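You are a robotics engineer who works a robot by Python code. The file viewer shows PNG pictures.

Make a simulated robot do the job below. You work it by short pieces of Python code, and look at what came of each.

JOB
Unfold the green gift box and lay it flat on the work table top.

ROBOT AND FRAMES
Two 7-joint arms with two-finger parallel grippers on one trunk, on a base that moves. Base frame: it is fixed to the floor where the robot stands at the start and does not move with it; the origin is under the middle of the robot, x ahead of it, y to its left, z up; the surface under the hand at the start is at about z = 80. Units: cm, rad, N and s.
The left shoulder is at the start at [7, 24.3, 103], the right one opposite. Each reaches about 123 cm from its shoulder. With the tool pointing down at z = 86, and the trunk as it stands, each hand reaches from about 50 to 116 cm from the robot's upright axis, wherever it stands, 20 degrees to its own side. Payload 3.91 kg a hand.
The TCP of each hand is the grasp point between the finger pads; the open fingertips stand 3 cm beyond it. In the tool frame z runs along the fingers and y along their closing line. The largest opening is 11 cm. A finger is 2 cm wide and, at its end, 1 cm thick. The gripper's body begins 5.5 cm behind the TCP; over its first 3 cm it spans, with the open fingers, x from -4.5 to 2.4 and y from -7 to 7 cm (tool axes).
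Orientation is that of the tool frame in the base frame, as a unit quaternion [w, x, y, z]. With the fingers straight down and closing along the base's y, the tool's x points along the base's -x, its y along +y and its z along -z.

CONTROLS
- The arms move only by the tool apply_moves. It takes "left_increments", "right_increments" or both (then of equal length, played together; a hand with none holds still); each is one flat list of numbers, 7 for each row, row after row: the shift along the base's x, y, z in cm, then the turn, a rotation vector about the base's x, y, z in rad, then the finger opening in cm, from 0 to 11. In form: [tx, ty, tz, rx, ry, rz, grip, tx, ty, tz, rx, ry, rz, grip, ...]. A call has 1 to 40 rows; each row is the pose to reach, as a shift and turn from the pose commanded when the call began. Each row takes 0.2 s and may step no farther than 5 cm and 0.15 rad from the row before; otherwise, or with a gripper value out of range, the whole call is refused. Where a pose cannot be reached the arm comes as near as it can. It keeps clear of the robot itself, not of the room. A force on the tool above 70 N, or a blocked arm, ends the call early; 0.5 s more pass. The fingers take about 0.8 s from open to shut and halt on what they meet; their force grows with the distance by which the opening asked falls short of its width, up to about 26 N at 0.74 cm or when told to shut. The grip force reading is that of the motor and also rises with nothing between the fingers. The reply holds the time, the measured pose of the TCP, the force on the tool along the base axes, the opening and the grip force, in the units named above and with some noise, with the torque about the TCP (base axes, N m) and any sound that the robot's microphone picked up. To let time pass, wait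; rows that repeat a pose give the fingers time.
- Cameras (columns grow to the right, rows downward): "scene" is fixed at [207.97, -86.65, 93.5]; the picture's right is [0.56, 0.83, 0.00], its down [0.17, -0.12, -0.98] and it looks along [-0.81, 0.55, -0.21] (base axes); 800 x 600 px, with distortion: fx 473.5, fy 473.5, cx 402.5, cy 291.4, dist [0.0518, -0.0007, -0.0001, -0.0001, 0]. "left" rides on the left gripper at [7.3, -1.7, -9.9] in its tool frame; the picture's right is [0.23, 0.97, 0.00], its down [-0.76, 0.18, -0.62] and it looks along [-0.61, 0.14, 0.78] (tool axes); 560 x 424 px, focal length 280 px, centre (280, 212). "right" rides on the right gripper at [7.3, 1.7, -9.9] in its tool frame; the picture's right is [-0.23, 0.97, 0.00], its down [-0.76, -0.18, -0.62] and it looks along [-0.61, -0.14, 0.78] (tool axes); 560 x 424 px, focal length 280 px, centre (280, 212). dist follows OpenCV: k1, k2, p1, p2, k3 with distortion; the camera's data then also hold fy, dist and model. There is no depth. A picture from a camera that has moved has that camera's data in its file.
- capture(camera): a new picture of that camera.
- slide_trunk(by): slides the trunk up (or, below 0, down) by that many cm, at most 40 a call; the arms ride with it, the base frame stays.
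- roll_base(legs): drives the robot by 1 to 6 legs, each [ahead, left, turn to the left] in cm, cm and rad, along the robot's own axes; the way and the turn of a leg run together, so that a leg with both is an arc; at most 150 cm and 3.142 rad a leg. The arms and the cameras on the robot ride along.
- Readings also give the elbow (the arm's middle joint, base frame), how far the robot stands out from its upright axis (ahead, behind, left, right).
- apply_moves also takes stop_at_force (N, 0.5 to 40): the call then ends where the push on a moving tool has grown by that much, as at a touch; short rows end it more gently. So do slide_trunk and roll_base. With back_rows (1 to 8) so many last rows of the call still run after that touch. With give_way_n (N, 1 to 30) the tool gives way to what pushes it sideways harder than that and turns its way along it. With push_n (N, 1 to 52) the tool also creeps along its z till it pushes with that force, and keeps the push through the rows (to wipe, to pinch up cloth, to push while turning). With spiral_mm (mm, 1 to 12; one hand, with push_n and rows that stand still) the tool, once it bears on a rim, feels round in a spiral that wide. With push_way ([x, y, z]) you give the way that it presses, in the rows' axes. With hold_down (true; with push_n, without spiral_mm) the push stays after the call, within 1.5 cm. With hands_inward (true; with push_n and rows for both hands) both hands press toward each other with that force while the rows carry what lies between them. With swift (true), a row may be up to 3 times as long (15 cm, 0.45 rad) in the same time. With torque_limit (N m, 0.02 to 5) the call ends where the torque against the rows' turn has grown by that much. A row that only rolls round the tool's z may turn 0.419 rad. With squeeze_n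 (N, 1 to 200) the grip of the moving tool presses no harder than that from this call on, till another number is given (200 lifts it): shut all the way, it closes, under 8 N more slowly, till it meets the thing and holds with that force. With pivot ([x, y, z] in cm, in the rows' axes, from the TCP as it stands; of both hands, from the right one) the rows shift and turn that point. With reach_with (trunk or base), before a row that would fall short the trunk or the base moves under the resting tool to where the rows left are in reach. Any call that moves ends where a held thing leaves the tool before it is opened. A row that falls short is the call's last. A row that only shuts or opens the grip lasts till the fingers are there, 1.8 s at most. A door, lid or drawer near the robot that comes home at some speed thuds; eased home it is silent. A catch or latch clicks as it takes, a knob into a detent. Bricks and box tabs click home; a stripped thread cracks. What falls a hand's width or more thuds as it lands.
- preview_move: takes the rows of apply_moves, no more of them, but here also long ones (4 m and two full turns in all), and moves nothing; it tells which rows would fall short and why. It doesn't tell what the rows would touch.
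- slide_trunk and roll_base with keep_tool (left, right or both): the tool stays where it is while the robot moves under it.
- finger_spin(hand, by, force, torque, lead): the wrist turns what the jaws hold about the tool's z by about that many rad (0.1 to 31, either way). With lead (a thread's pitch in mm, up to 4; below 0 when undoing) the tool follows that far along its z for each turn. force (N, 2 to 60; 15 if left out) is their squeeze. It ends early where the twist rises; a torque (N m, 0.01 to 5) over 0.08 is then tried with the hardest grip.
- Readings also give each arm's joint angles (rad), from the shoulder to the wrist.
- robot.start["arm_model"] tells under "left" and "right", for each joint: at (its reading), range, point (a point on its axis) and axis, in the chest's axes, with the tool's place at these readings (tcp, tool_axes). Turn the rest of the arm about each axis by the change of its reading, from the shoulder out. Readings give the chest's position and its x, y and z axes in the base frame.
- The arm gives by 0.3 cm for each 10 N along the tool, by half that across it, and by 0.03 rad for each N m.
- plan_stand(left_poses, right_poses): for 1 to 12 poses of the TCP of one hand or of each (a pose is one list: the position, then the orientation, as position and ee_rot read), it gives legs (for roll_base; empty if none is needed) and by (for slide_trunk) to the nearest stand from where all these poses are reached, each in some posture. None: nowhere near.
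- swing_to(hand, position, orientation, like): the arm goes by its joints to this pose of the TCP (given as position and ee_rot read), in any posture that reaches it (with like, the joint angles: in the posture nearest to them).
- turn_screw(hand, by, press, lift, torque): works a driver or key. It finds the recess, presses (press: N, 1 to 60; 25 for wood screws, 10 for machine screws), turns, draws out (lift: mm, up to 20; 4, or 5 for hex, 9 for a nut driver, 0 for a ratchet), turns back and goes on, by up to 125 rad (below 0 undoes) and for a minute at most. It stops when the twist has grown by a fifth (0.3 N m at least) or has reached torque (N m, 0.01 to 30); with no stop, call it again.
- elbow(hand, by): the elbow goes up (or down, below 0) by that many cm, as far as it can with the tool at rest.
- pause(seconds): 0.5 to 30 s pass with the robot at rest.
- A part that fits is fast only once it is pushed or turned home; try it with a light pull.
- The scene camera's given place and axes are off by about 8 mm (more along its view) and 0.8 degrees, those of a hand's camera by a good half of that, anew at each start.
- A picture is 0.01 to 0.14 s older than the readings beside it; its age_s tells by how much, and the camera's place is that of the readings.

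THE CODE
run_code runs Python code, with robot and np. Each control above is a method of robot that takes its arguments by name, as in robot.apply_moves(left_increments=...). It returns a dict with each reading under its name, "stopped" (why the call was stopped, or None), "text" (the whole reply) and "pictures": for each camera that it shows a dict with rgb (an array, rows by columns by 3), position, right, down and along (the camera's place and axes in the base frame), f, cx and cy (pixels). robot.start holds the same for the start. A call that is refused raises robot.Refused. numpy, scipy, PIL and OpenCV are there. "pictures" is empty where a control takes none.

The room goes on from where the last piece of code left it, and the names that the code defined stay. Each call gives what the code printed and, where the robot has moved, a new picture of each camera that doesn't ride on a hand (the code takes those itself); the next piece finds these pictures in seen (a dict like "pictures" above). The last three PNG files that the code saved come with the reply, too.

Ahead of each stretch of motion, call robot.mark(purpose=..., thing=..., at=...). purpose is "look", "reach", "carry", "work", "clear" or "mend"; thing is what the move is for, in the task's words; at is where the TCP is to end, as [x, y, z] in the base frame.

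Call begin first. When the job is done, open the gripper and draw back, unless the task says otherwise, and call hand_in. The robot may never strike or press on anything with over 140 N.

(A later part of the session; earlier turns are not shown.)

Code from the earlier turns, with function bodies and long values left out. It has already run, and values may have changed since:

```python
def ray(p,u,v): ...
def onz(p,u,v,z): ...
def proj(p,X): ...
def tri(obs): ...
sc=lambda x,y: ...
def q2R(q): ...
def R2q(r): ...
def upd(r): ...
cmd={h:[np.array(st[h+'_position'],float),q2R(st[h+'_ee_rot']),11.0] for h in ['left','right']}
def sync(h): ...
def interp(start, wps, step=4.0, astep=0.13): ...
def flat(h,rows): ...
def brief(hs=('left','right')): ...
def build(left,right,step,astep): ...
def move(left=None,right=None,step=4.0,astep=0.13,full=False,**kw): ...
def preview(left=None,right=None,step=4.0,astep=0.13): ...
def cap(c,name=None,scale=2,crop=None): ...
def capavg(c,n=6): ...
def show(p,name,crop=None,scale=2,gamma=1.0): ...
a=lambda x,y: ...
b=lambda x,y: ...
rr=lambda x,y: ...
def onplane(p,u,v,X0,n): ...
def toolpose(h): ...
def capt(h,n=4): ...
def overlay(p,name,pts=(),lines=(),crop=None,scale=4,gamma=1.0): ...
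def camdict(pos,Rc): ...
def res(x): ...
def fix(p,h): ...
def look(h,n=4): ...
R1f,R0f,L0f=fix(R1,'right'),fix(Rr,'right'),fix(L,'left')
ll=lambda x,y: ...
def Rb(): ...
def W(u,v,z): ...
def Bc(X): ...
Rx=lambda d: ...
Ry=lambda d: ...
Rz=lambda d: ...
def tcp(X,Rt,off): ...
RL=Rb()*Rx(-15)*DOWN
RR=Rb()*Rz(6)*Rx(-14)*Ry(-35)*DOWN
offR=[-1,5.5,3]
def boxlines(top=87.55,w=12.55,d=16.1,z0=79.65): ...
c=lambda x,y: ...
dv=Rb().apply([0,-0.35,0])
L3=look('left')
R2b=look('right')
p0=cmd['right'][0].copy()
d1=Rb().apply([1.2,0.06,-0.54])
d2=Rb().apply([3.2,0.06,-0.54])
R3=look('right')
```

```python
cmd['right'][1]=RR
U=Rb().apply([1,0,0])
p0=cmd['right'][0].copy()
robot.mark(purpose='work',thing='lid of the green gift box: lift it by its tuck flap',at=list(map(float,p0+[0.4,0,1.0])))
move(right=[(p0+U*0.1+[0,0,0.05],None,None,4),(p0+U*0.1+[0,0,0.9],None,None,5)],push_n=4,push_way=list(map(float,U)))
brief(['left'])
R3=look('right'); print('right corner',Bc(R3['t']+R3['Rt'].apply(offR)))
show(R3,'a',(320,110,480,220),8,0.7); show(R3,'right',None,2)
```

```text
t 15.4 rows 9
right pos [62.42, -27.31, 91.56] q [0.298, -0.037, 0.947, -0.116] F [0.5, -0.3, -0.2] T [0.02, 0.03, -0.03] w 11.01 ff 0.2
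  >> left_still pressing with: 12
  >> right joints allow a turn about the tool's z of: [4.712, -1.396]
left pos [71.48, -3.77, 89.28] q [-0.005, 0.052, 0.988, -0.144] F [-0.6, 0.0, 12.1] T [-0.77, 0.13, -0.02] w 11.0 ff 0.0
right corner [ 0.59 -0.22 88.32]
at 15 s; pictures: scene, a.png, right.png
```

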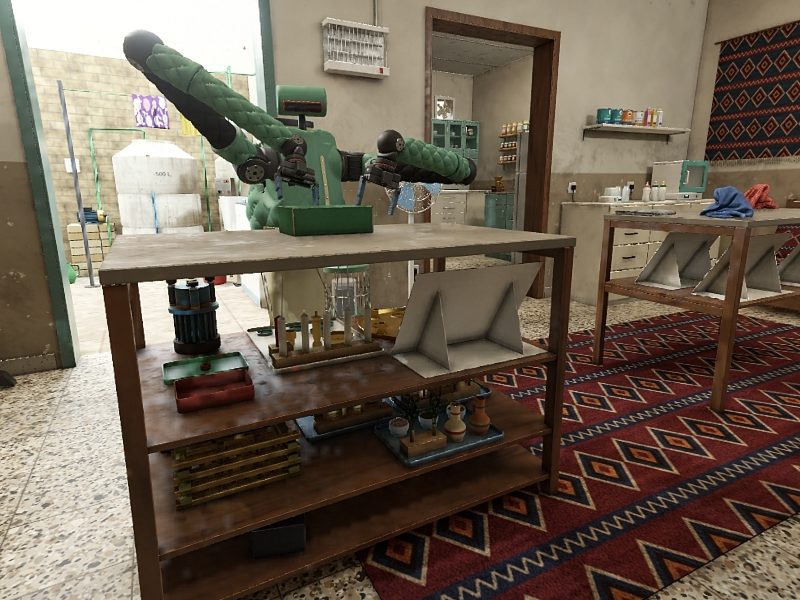

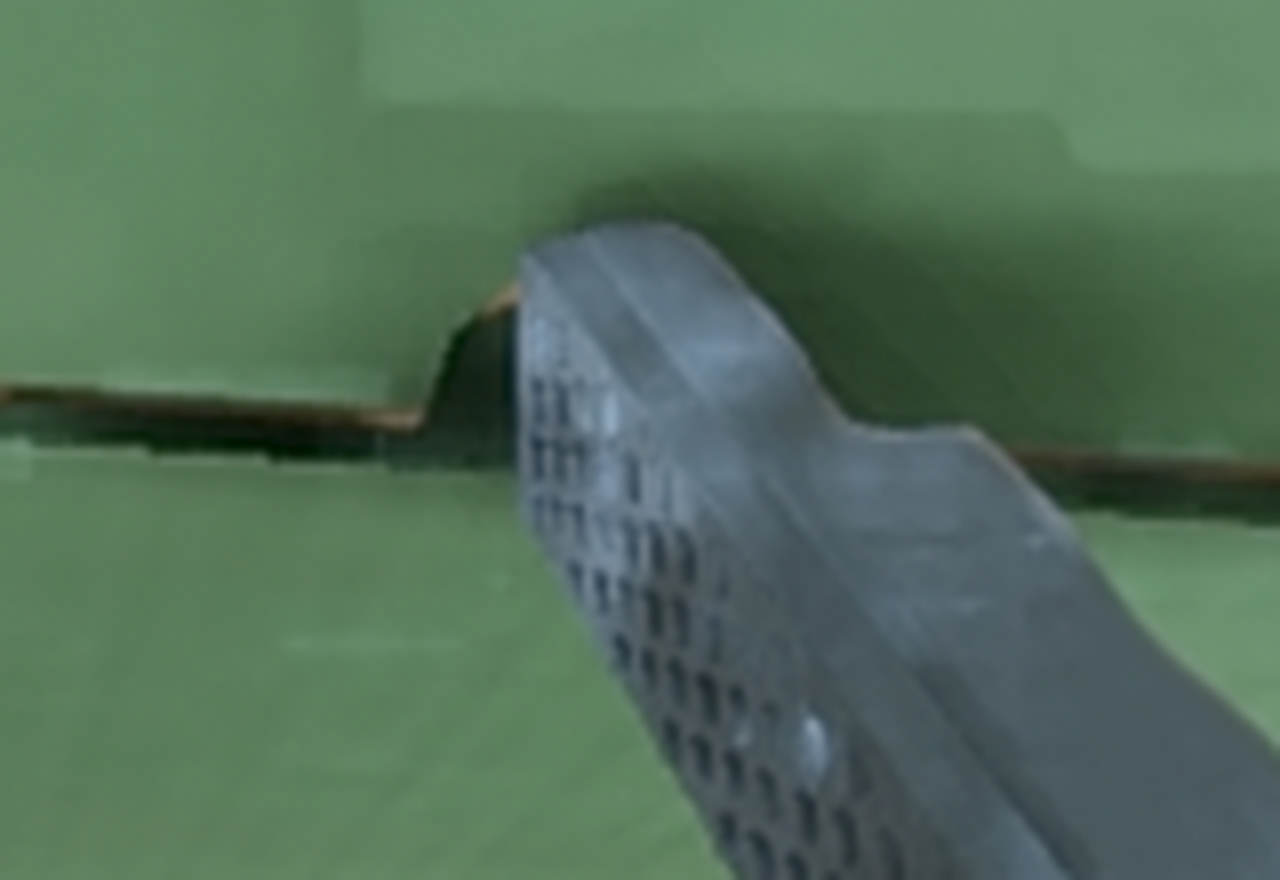

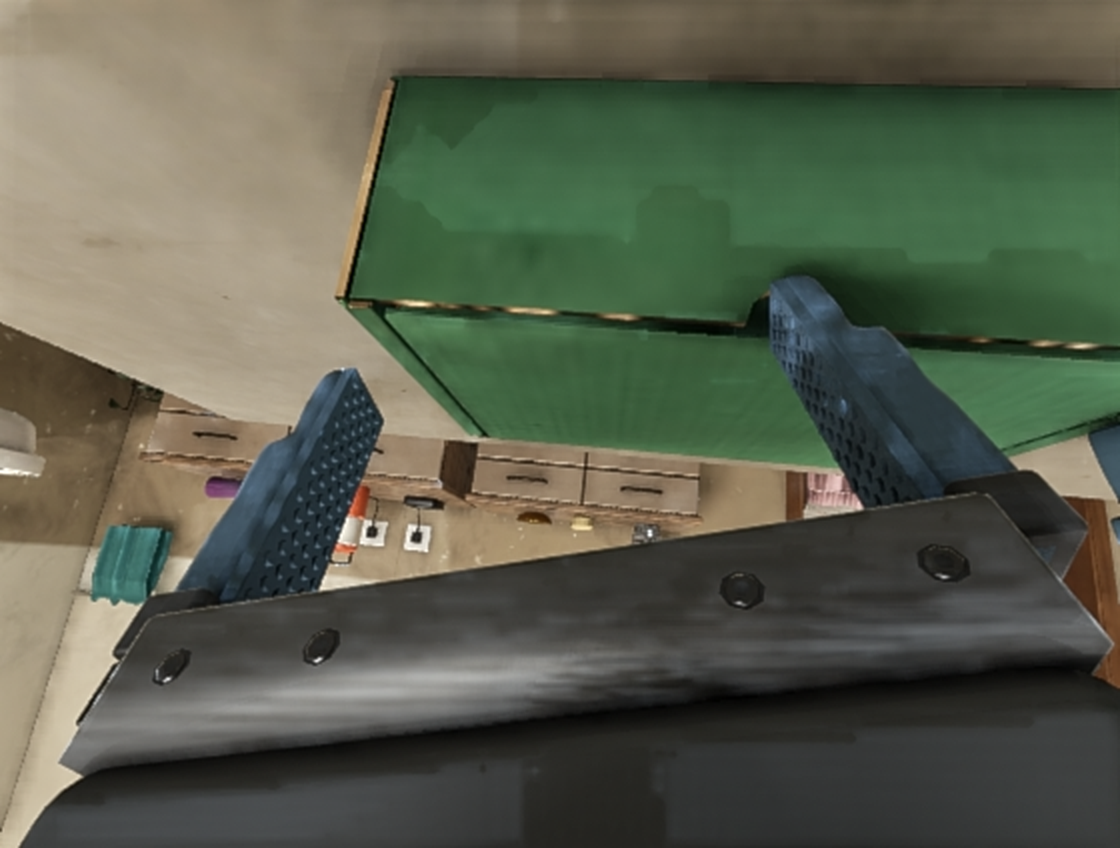

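```python
L4=look('left',8); R3=look('right',8)
show(L4,'left',(40,0,260,80),6,0.8)
show(R3,'a',(150,20,270,230),6,0.8)
show(R3,'b',(330,120,560,240),6,0.8)
for z in (88.05,):
    for n_,uv in dict(nearRtop=a(60,348),nearLtop=a(1333,203),farRtop=a(203,903),lidFR=a(122,358),lidFL=a(1268,232),notchR=b(370,365),notchL=b(700,330),lidmid=b(540,402)).items():
        print(z,n_,Bc(onz(R1f,*uv,z)))
h2=lambda x,y:(x/2-.5,y/2-.5)
for u in (-0.3,0,0.3,0.6):
    print(u,[Bc(onplane(R3,*h2(*uv),W(u,0,0),U)) for uv in [(337,298),(390,77),(746,325),(1120,88),(1000,340)]])
```

```text
88.05 nearRtop [ -0.26 -12.43  88.05]
88.05 nearLtop [-0.28 12.34 88.05]
88.05 farRtop [ 15.69 -12.42  88.05]
88.05 lidFR [  0.11 -11.24  88.05]
88.05 lidFL [ 0.17 11.24 88.05]
88.05 notchR [-0.22 -1.21 88.05]
88.05 notchL [-0.2   1.21 88.05]
88.05 lidmid [ 0.23  0.04 88.05]
-0.3 [array([ -0.3 , -11.99,  88.11]), array([ -0.3 , -11.97,  80.56]), array([-0.3 , -1.06, 88.11]), array([-0.3 ,  8.55, 80.41]), array([-0.3 ,  4.92, 88.05])]
0 [array([  0.  , -12.17,  87.97]), array([  0.  , -12.16,  80.24]), array([ 0.  , -0.99, 87.96]), array([-0.  ,  8.83, 80.09]), array([-0.  ,  5.12, 87.91])]
0.3 [array([  0.3 , -12.35,  87.82]), array([  0.3 , -12.34,  79.92]), array([ 0.3 , -0.93, 87.81]), array([ 0.3 ,  9.11, 79.77]), array([ 0.3 ,  5.32, 87.76])]
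0.6 [array([  0.6 , -12.53,  87.67]), array([  0.6 , -12.52,  79.61]), array([ 0.6 , -0.86, 87.66]), array([ 0.6 ,  9.39, 79.45]), array([ 0.6 ,  5.52, 87.61])]
at 15 s; pictures: left.png, a.png, b.png
```

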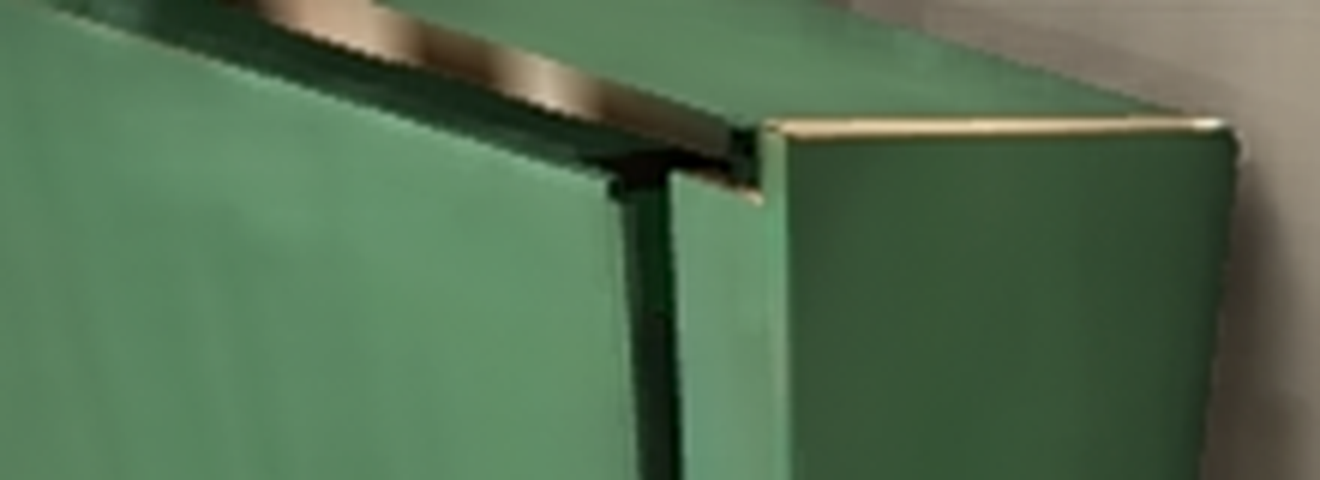

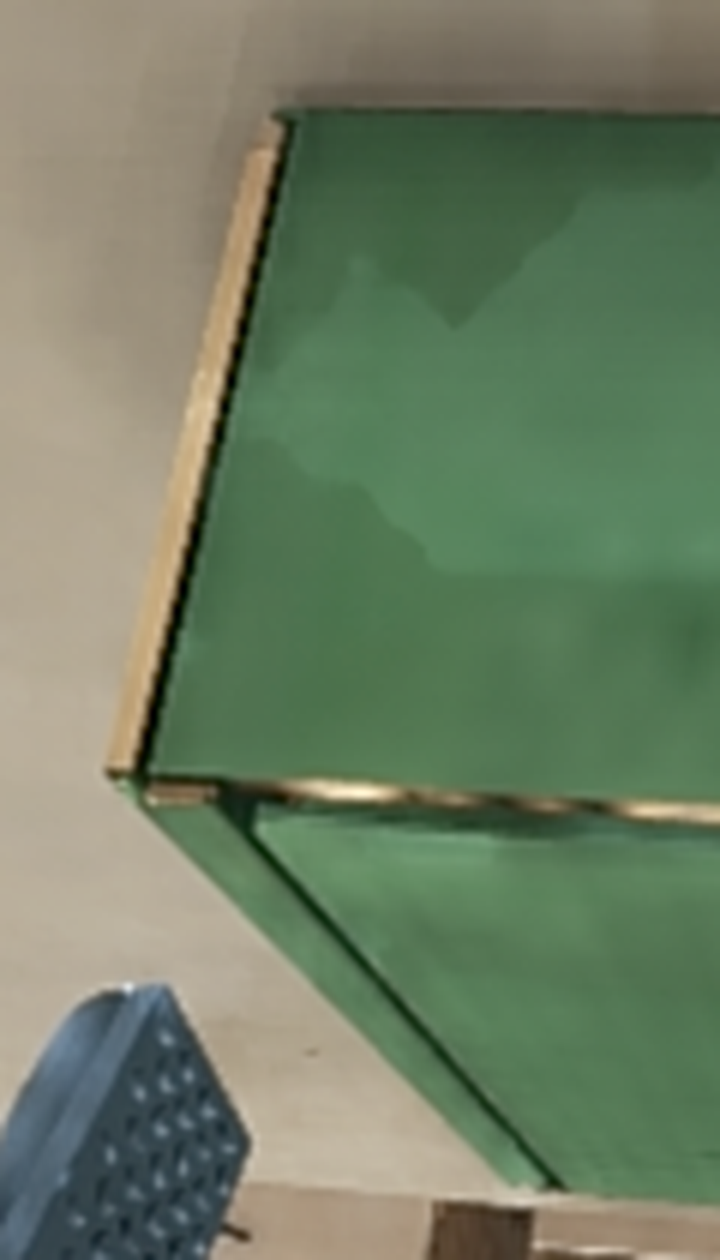

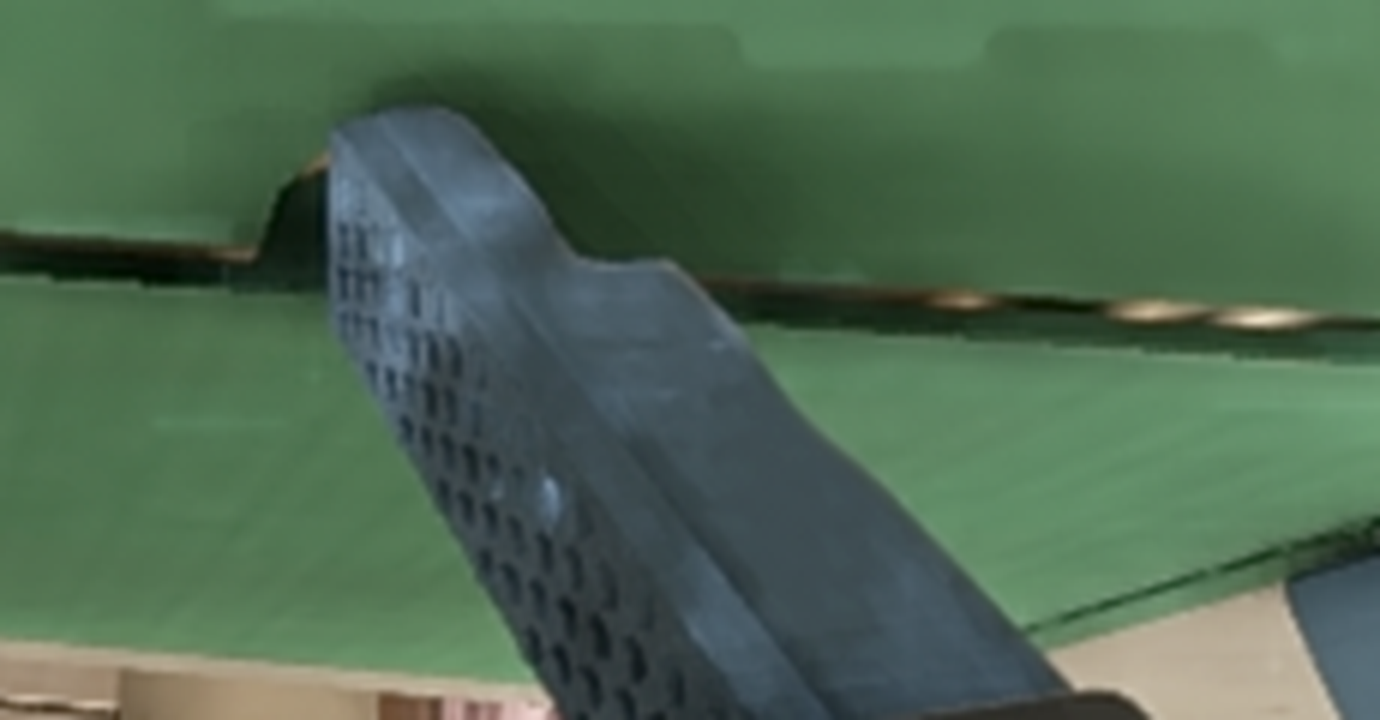

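```python
cmd['right'][1]=RR
c0=Bc(R3['t']+R3['Rt'].apply(offR)); p0=cmd['right'][0].copy()
to=lambda u,v,z: p0+Rb().apply(np.array([u,v,z])-c0)
robot.mark(purpose='mend',thing='tuck flap in the thumb notch, after the finger slipped',at=list(map(float,to(0.4,-0.4,87.6))))
move(right=[(to(-0.1,-0.35,88.1),None,None,1),(to(-0.1,-0.4,87.58),None,None,2)])
move(right=[(None,None,None,10)],push_n=6,push_way=list(map(float,U)))
cmd['right'][1]=RR
brief(['left'])
R4=look('right',8); print('right corner',Bc(R4['t']+R4['Rt'].apply(offR)))
L4=look('left',8)
show(L4,'left',(40,0,260,80),6,0.8)
show(R4,'a',(320,110,480,220),8,0.7); show(R4,'right',None,2)
```

```text
t 17.1 rows 3
right pos [61.84, -27.49, 90.89] q [0.299, -0.037, 0.947, -0.116] F [0.5, 0.3, 0.7] T [0.0, 0.01, 0.0] w 11.01 ff 0.2
  >> left_still pressing with: 12
  >> right joints allow a turn about the tool's z of: [4.712, -1.396]
t 19.6 rows 10
right pos [62.48, -27.55, 90.9] q [0.297, -0.04, 0.947, -0.114] F [-1.8, 1.5, -0.1] T [0.08, 0.02, 0.11] w 11.01 ff 0.2
  >> left_mean force: [0.18, 0.14, 11.97]
  >> left_still pressing with: 12
  >> right_mean force: [-1.61, 0.75, 0.57]
  >> right joints allow a turn about the tool's z of: [4.712, -1.396]
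left pos [71.49, -3.79, 89.29] q [-0.005, 0.051, 0.988, -0.142] F [0.0, 2.0, 12.1] T [-0.75, 0.08, 0.08] w 11.0 ff 0.0
right corner [ 0.64 -0.69 87.65]
at 20 s; pictures: scene, left.png, a.png, right.png
```

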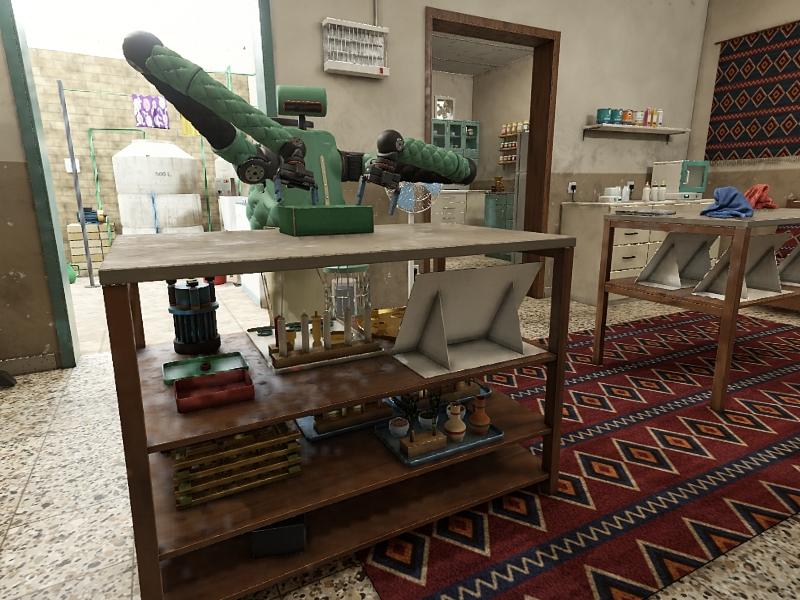

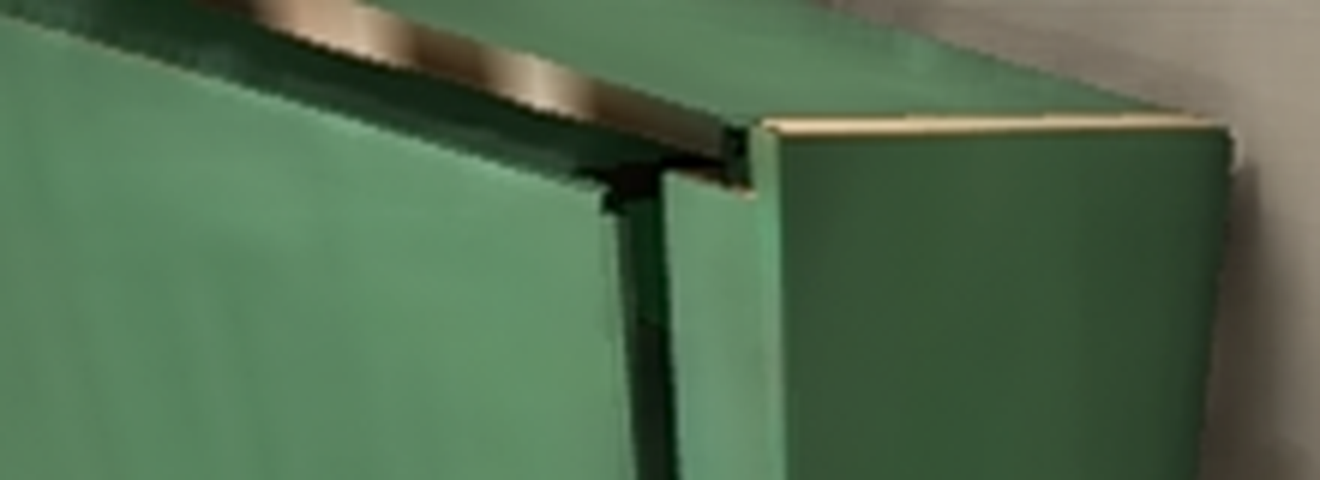

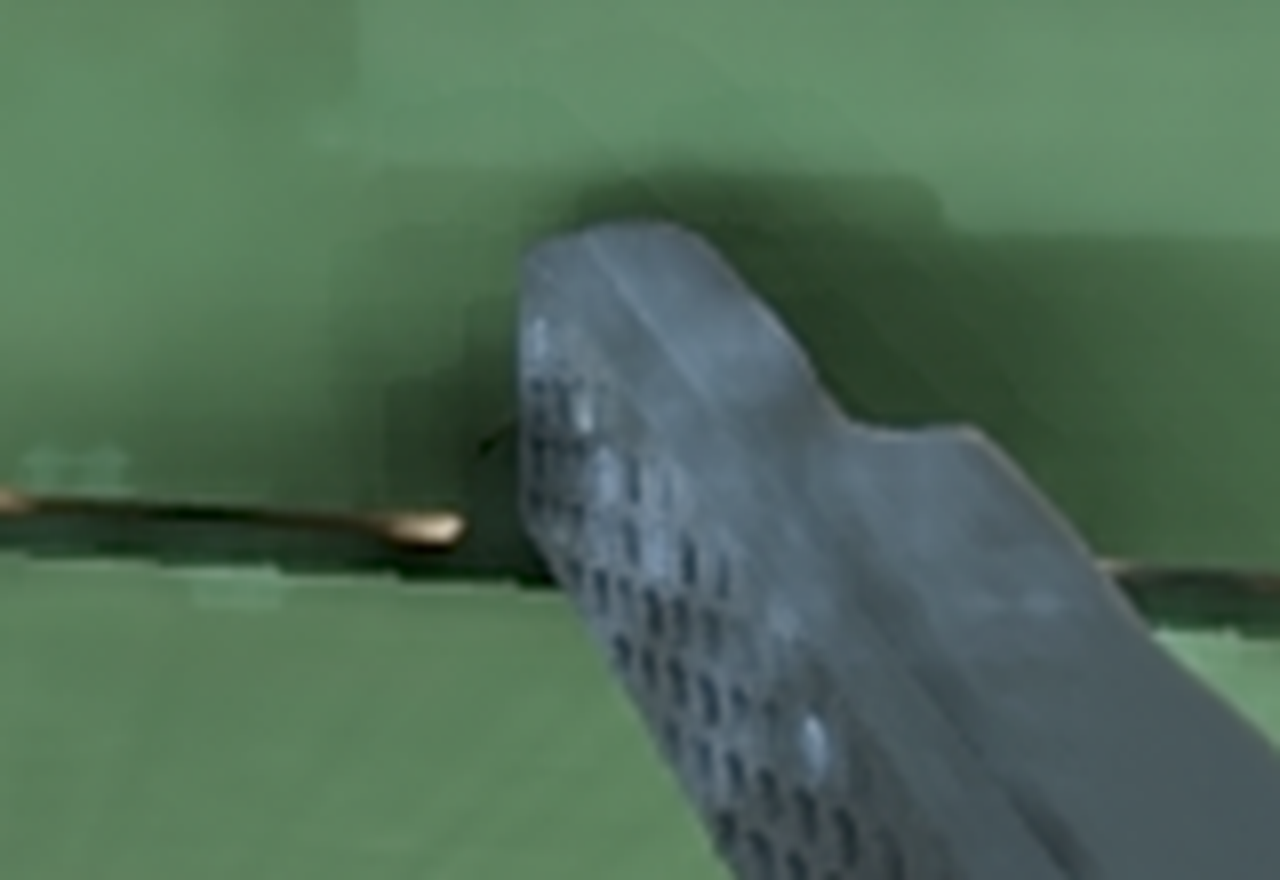

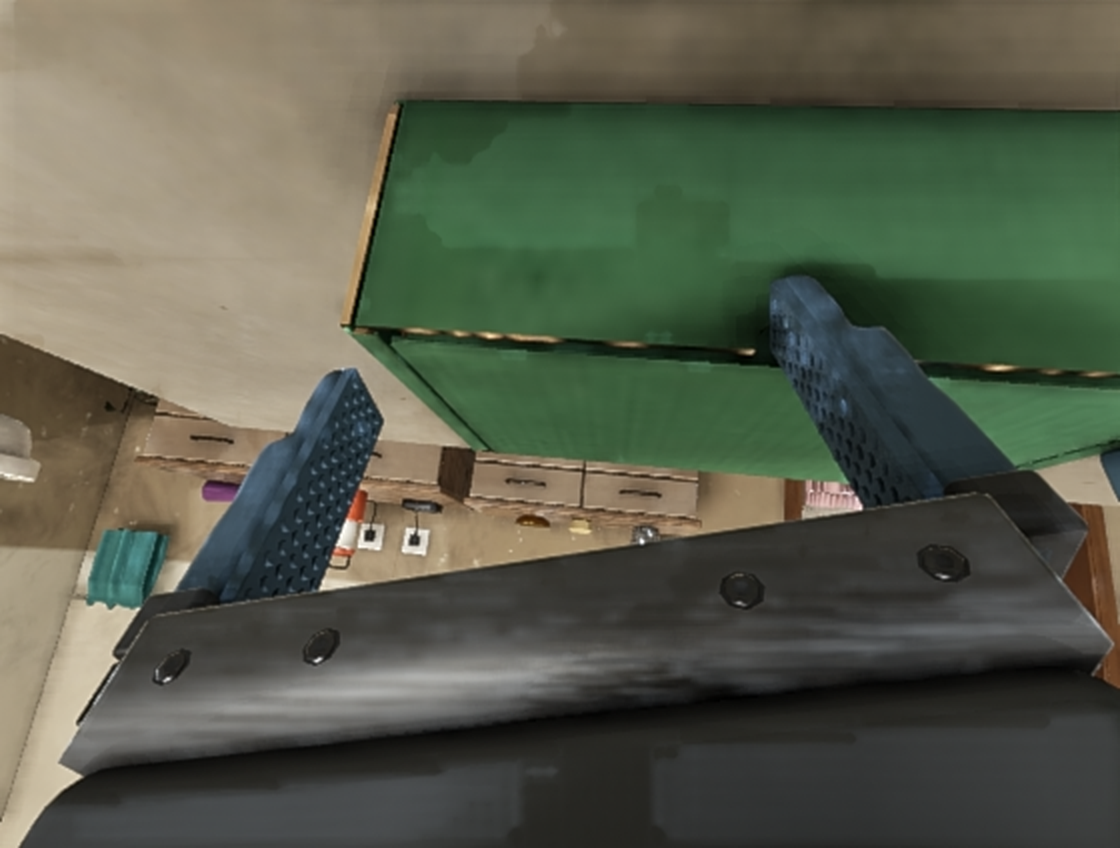

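```python
for u in (0,0.3,0.6):
    print(u,[Bc(onplane(R4,*h2(*uv),W(u,0,0),U)) for uv in [(341,326),(397,101),(756,352),(1120,110),(1000,365)]])
robot.mark(purpose='work',thing='lid of the green gift box: press the tuck flap and lift',at=list(map(float,cmd['right'][0]+[0.3,0,0.15])))
p0=cmd['right'][0].copy()
move(right=[(p0+U*0.3+[0,0,0.1],None,None,2),(None,None,None,3)])
brief(['left'])
R5=look('right',8); print('right corner',Bc(R5['t']+R5['Rt'].apply(offR)))
L5=look('left',8)
show(L5,'left',(40,0,260,80),6,0.8)
show(R5,'a',(320,110,480,220),8,0.7); show(R5,'right',None,2)
```

```text
0 [array([  0.  , -12.29,  88.14]), array([  0.  , -12.16,  80.54]), array([ 0.  , -1.21, 88.04]), array([-0.  ,  8.26, 80.19]), array([ 0.  ,  4.58, 87.92])]
0.3 [array([  0.3 , -12.46,  88.01]), array([  0.3 , -12.33,  80.24]), array([ 0.3 , -1.14, 87.9 ]), array([ 0.3 ,  8.55, 79.89]), array([ 0.3 ,  4.78, 87.79])]
0.6 [array([  0.6 , -12.64,  87.88]), array([  0.6 , -12.5 ,  79.95]), array([ 0.6 , -1.07, 87.77]), array([ 0.6 ,  8.83, 79.58]), array([ 0.6 ,  4.98, 87.66])]
t 20.7 rows 5
right pos [62.78, -27.46, 90.83] q [0.297, -0.04, 0.947, -0.113] F [-3.5, 0.7, 0.4] T [0.08, 0.08, 0.15] w 11.01 ff 0.0
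  >> left_mean force: [0.09, 0.81, 12.44]
  >> left_still pressing with: 12
  >> right_mean force: [-3.17, 1.62, 0.83]
  >> right joints allow a turn about the tool's z of: [4.712, -1.396]
left pos [71.49, -3.8, 89.28] q [-0.005, 0.05, 0.989, -0.143] F [0.6, 1.2, 13.3] T [-0.78, 0.08, 0.1] w 11.0 ff 0.3
right corner [ 0.93 -0.45 87.77]
at 21 s; pictures: scene, left.png, a.png, right.png
```

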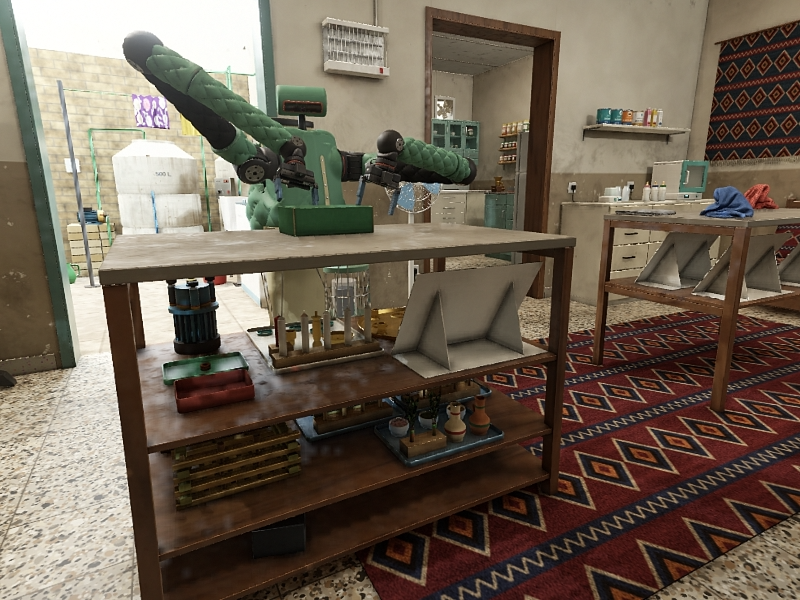

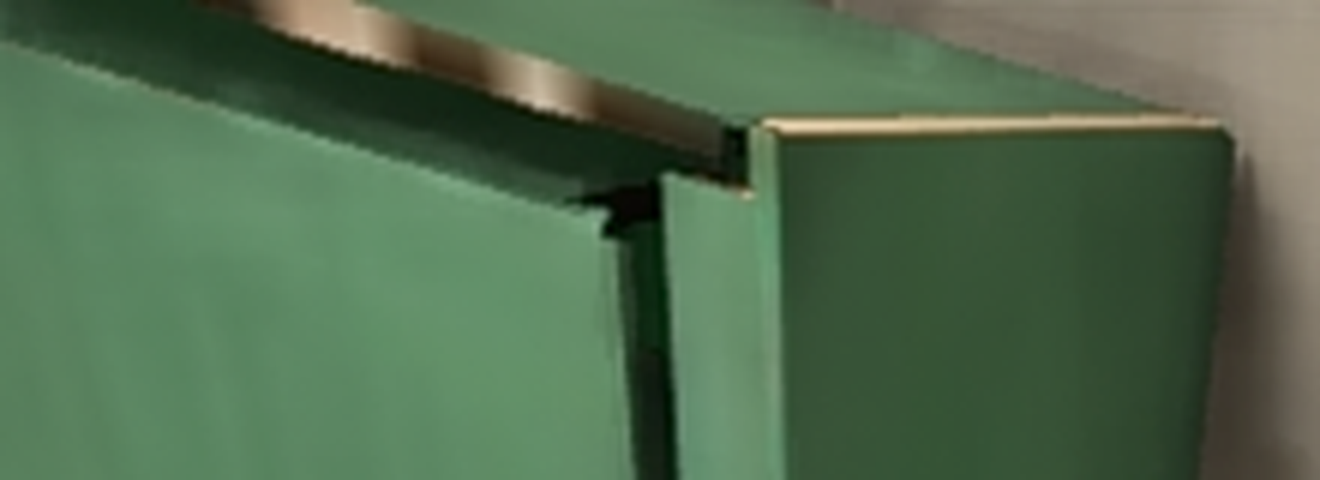

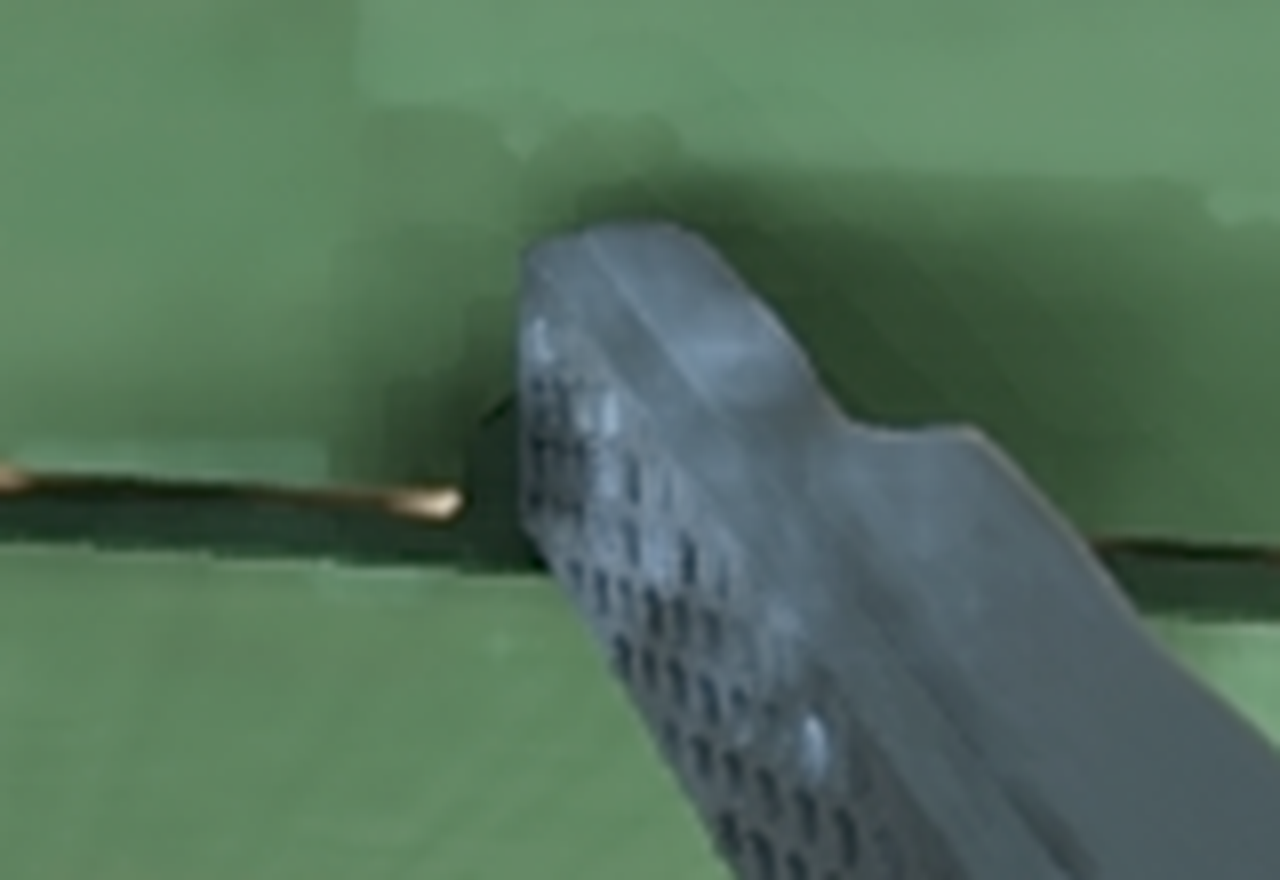

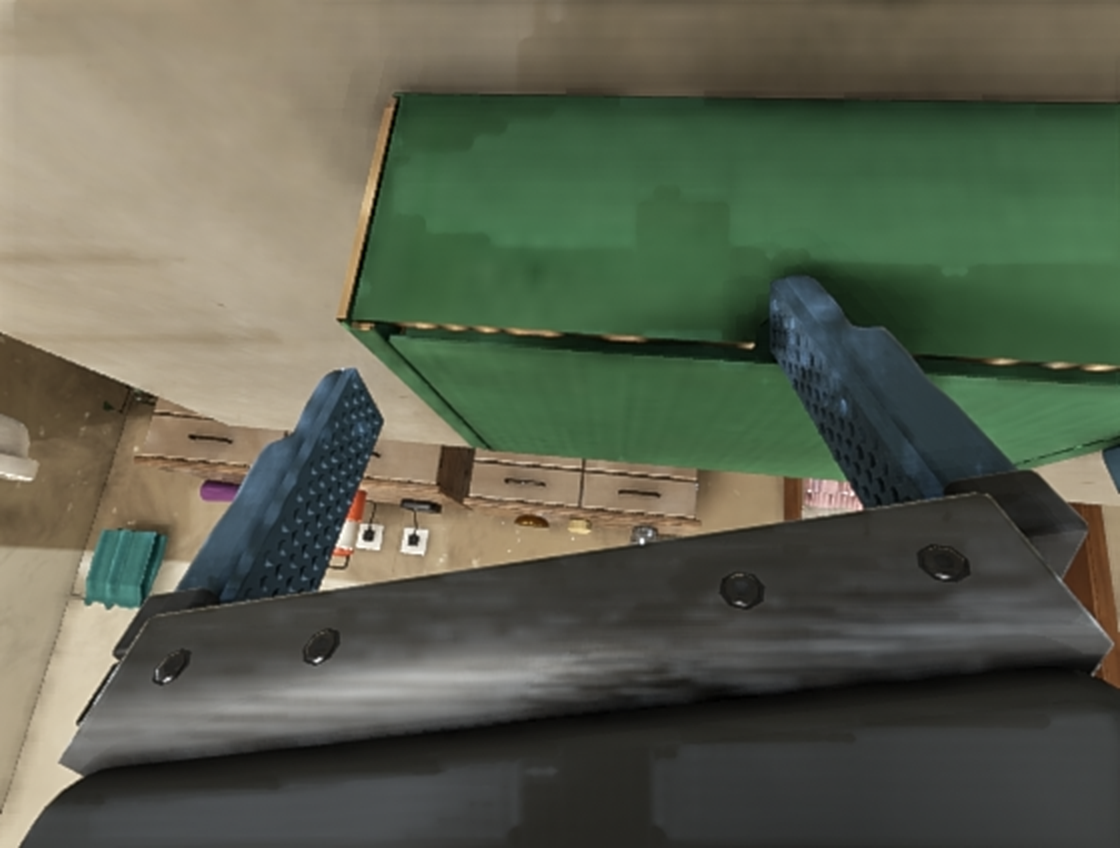

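```python
p0=cmd['right'][0].copy()
move(right=[(p0+U*0.15+[0,0,0.3],None,None,2),(p0+U*0.25+[0,0,1.5],None,None,4),(None,None,None,2)])
brief(['left'])
R5=look('right',8); print('right corner',Bc(R5['t']+R5['Rt'].apply(offR)))
L5=look('left',8)
show(L5,'left',(0,0,280,240),4,0.8)
show(R5,'a',(320,110,480,220),8,0.7); show(R5,'right',None,2)
```

```text
t 22.4 rows 8
right pos [63.01, -27.72, 92.28] q [0.298, -0.038, 0.947, -0.116] F [-0.3, 0.0, 0.3] T [-0.03, 0.01, 0.0] w 11.01 ff 0.1
  >> left_mean force: [1.04, 0.85, 12.59]
  >> left_still pressing with: 12
  >> right_mean force: [0.15, 0.29, 0.19]
  >> right joints allow a turn about the tool's z of: [4.887, -1.396]
left pos [71.49, -3.81, 89.28] q [-0.004, 0.051, 0.988, -0.143] F [0.3, 0.3, 12.9] T [-0.81, 0.13, 0.08] w 11.0 ff 0.1
right corner [ 1.31 -0.67 89.28]
at 22 s; pictures: scene, left.png, a.png, right.png
```

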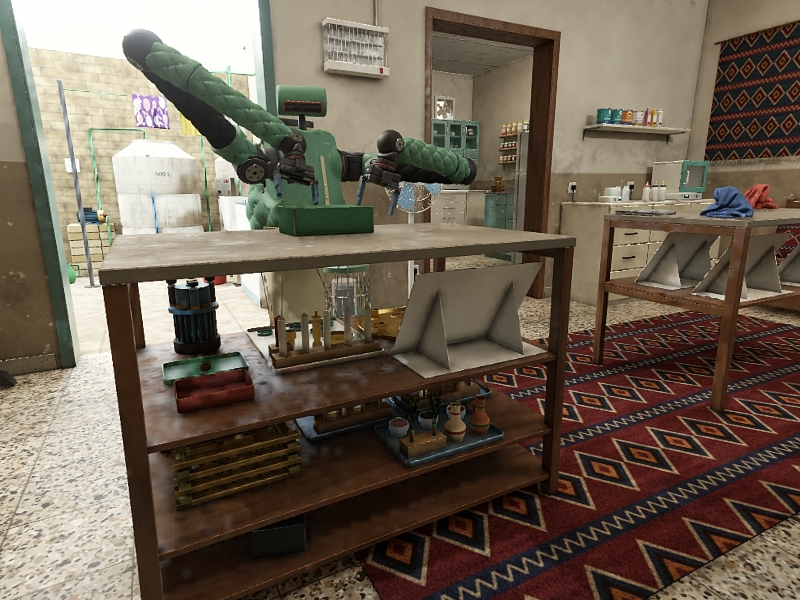

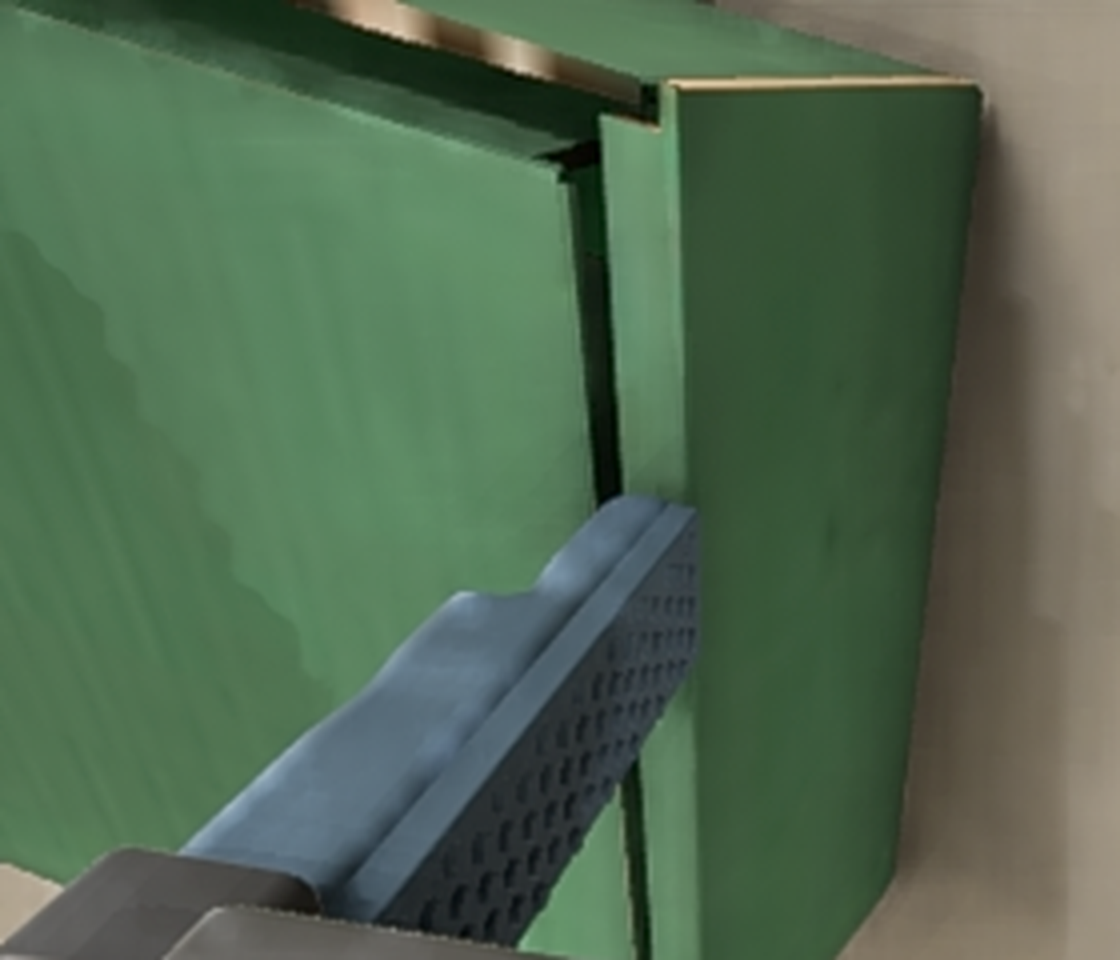

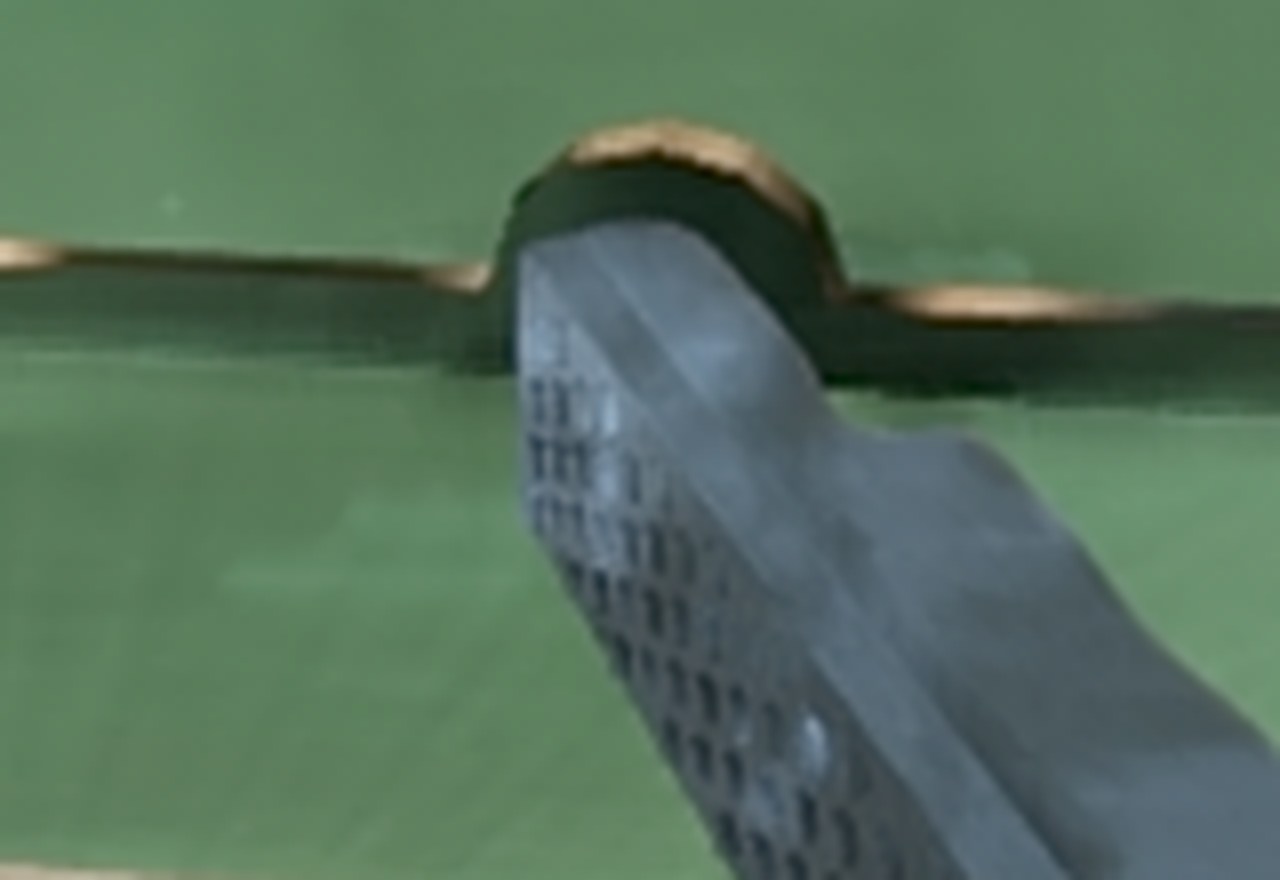

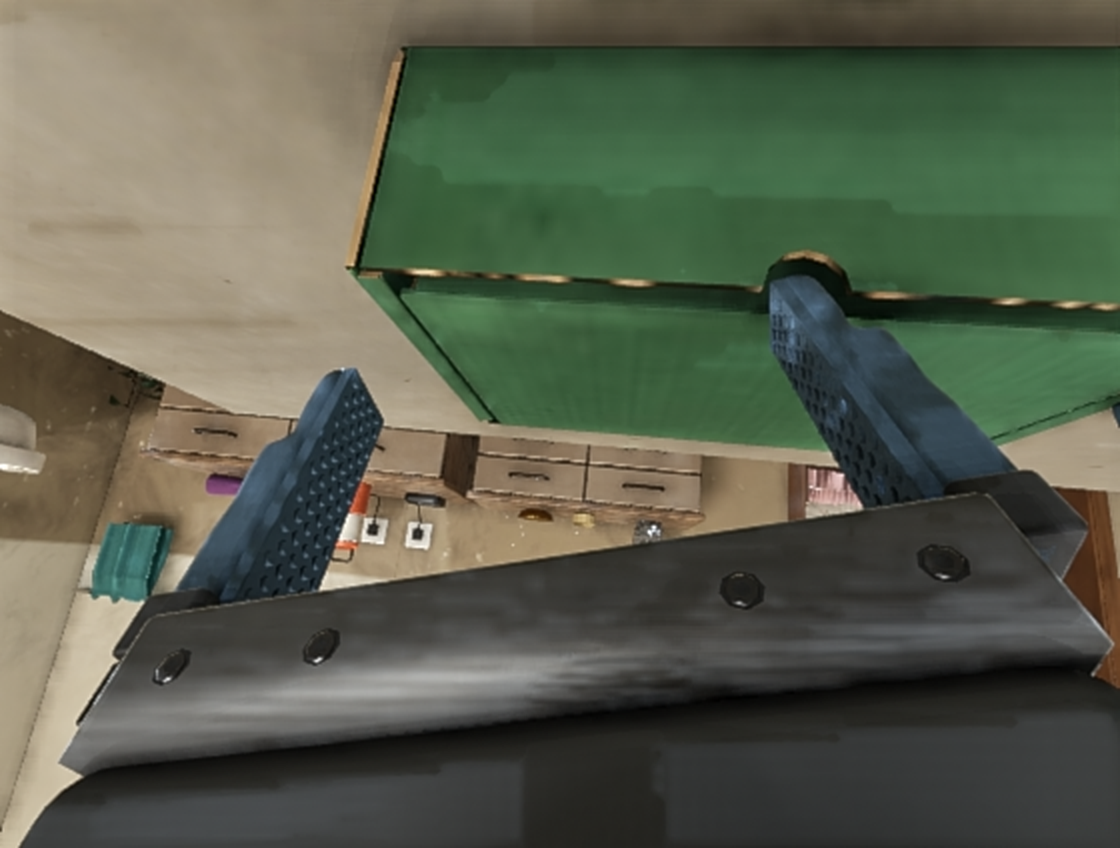

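```python
l4=lambda x,y:(x/4-.5,y/4-.5)
for z in (88.0,88.2,88.4):
    print(z,'lid corner',Bc(onz(L5,*l4(558,168),z)),'lid edge',Bc(onz(L5,*l4(20,8),z)),'strip',Bc(onz(L5,*l4(602,116),z)),'wall corner',Bc(onz(L5,*l4(675,85),z)),'front wall out/in',Bc(onz(L5,*l4(410,0),z)),Bc(onz(L5,*l4(310,5),z)))
a8=lambda x,y:(320+x/8-.5,110+y/8-.5)
for u in (0.15,):
    print([Bc(onplane(R5,*a8(*uv),W(u,0,0),U)) for uv in [(490,262),(845,282),(668,120),(512,205),(820,205)]])
for u in (0.9,1.1,1.3):
    print(u,[Bc(onplane(R5,*a8(*uv),W(u,0,0),U)) for uv in [(450,373),(1200,413)]])
S1=capavg('scene',10); show(S1,'scene_crop',(260,165,420,250),8,0.8)
show(L5,'left',(60,0,200,70),9,0.55)
```

```text
88.0 lid corner [ 1.12 11.23 88.  ] lid edge [ 1.31  4.7  88.  ] strip [ 0.53 11.77 88.  ] wall corner [ 0.08 12.57 88.  ] front wall out/in [ 0.08  9.71 88.  ] [ 0.4   8.52 88.  ]
88.2 lid corner [ 1.07 11.39 88.2 ] lid edge [ 1.25  4.98 88.2 ] strip [ 0.49 11.91 88.2 ] wall corner [ 0.04 12.7  88.2 ] front wall out/in [ 0.05  9.9  88.2 ] [ 0.36  8.73 88.2 ]
88.4 lid corner [ 1.01 11.54 88.4 ] lid edge [ 1.2   5.25 88.4 ] strip [ 0.44 12.06 88.4 ] wall corner [ 0.01 12.84 88.4 ] front wall out/in [ 0.01 10.08 88.4 ] [ 0.32  8.93 88.4 ]
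[array([ 0.15, -1.19, 88.07]), array([ 0.15,  0.95, 88.06]), array([ 0.15, -0.11, 86.99]), array([ 0.15, -1.06, 87.66]), array([ 0.15,  0.81, 87.54])]
0.9 [array([ 0.9 , -1.24, 88.47]), array([ 0.9 ,  3.4 , 88.41])]
1.1 [array([ 1.1 , -1.2 , 88.37]), array([ 1.1 ,  3.51, 88.3 ])]
1.3 [array([ 1.3 , -1.15, 88.27]), array([ 1.3 ,  3.63, 88.2 ])]
at 22 s; pictures: scene_crop.png, left.png
```

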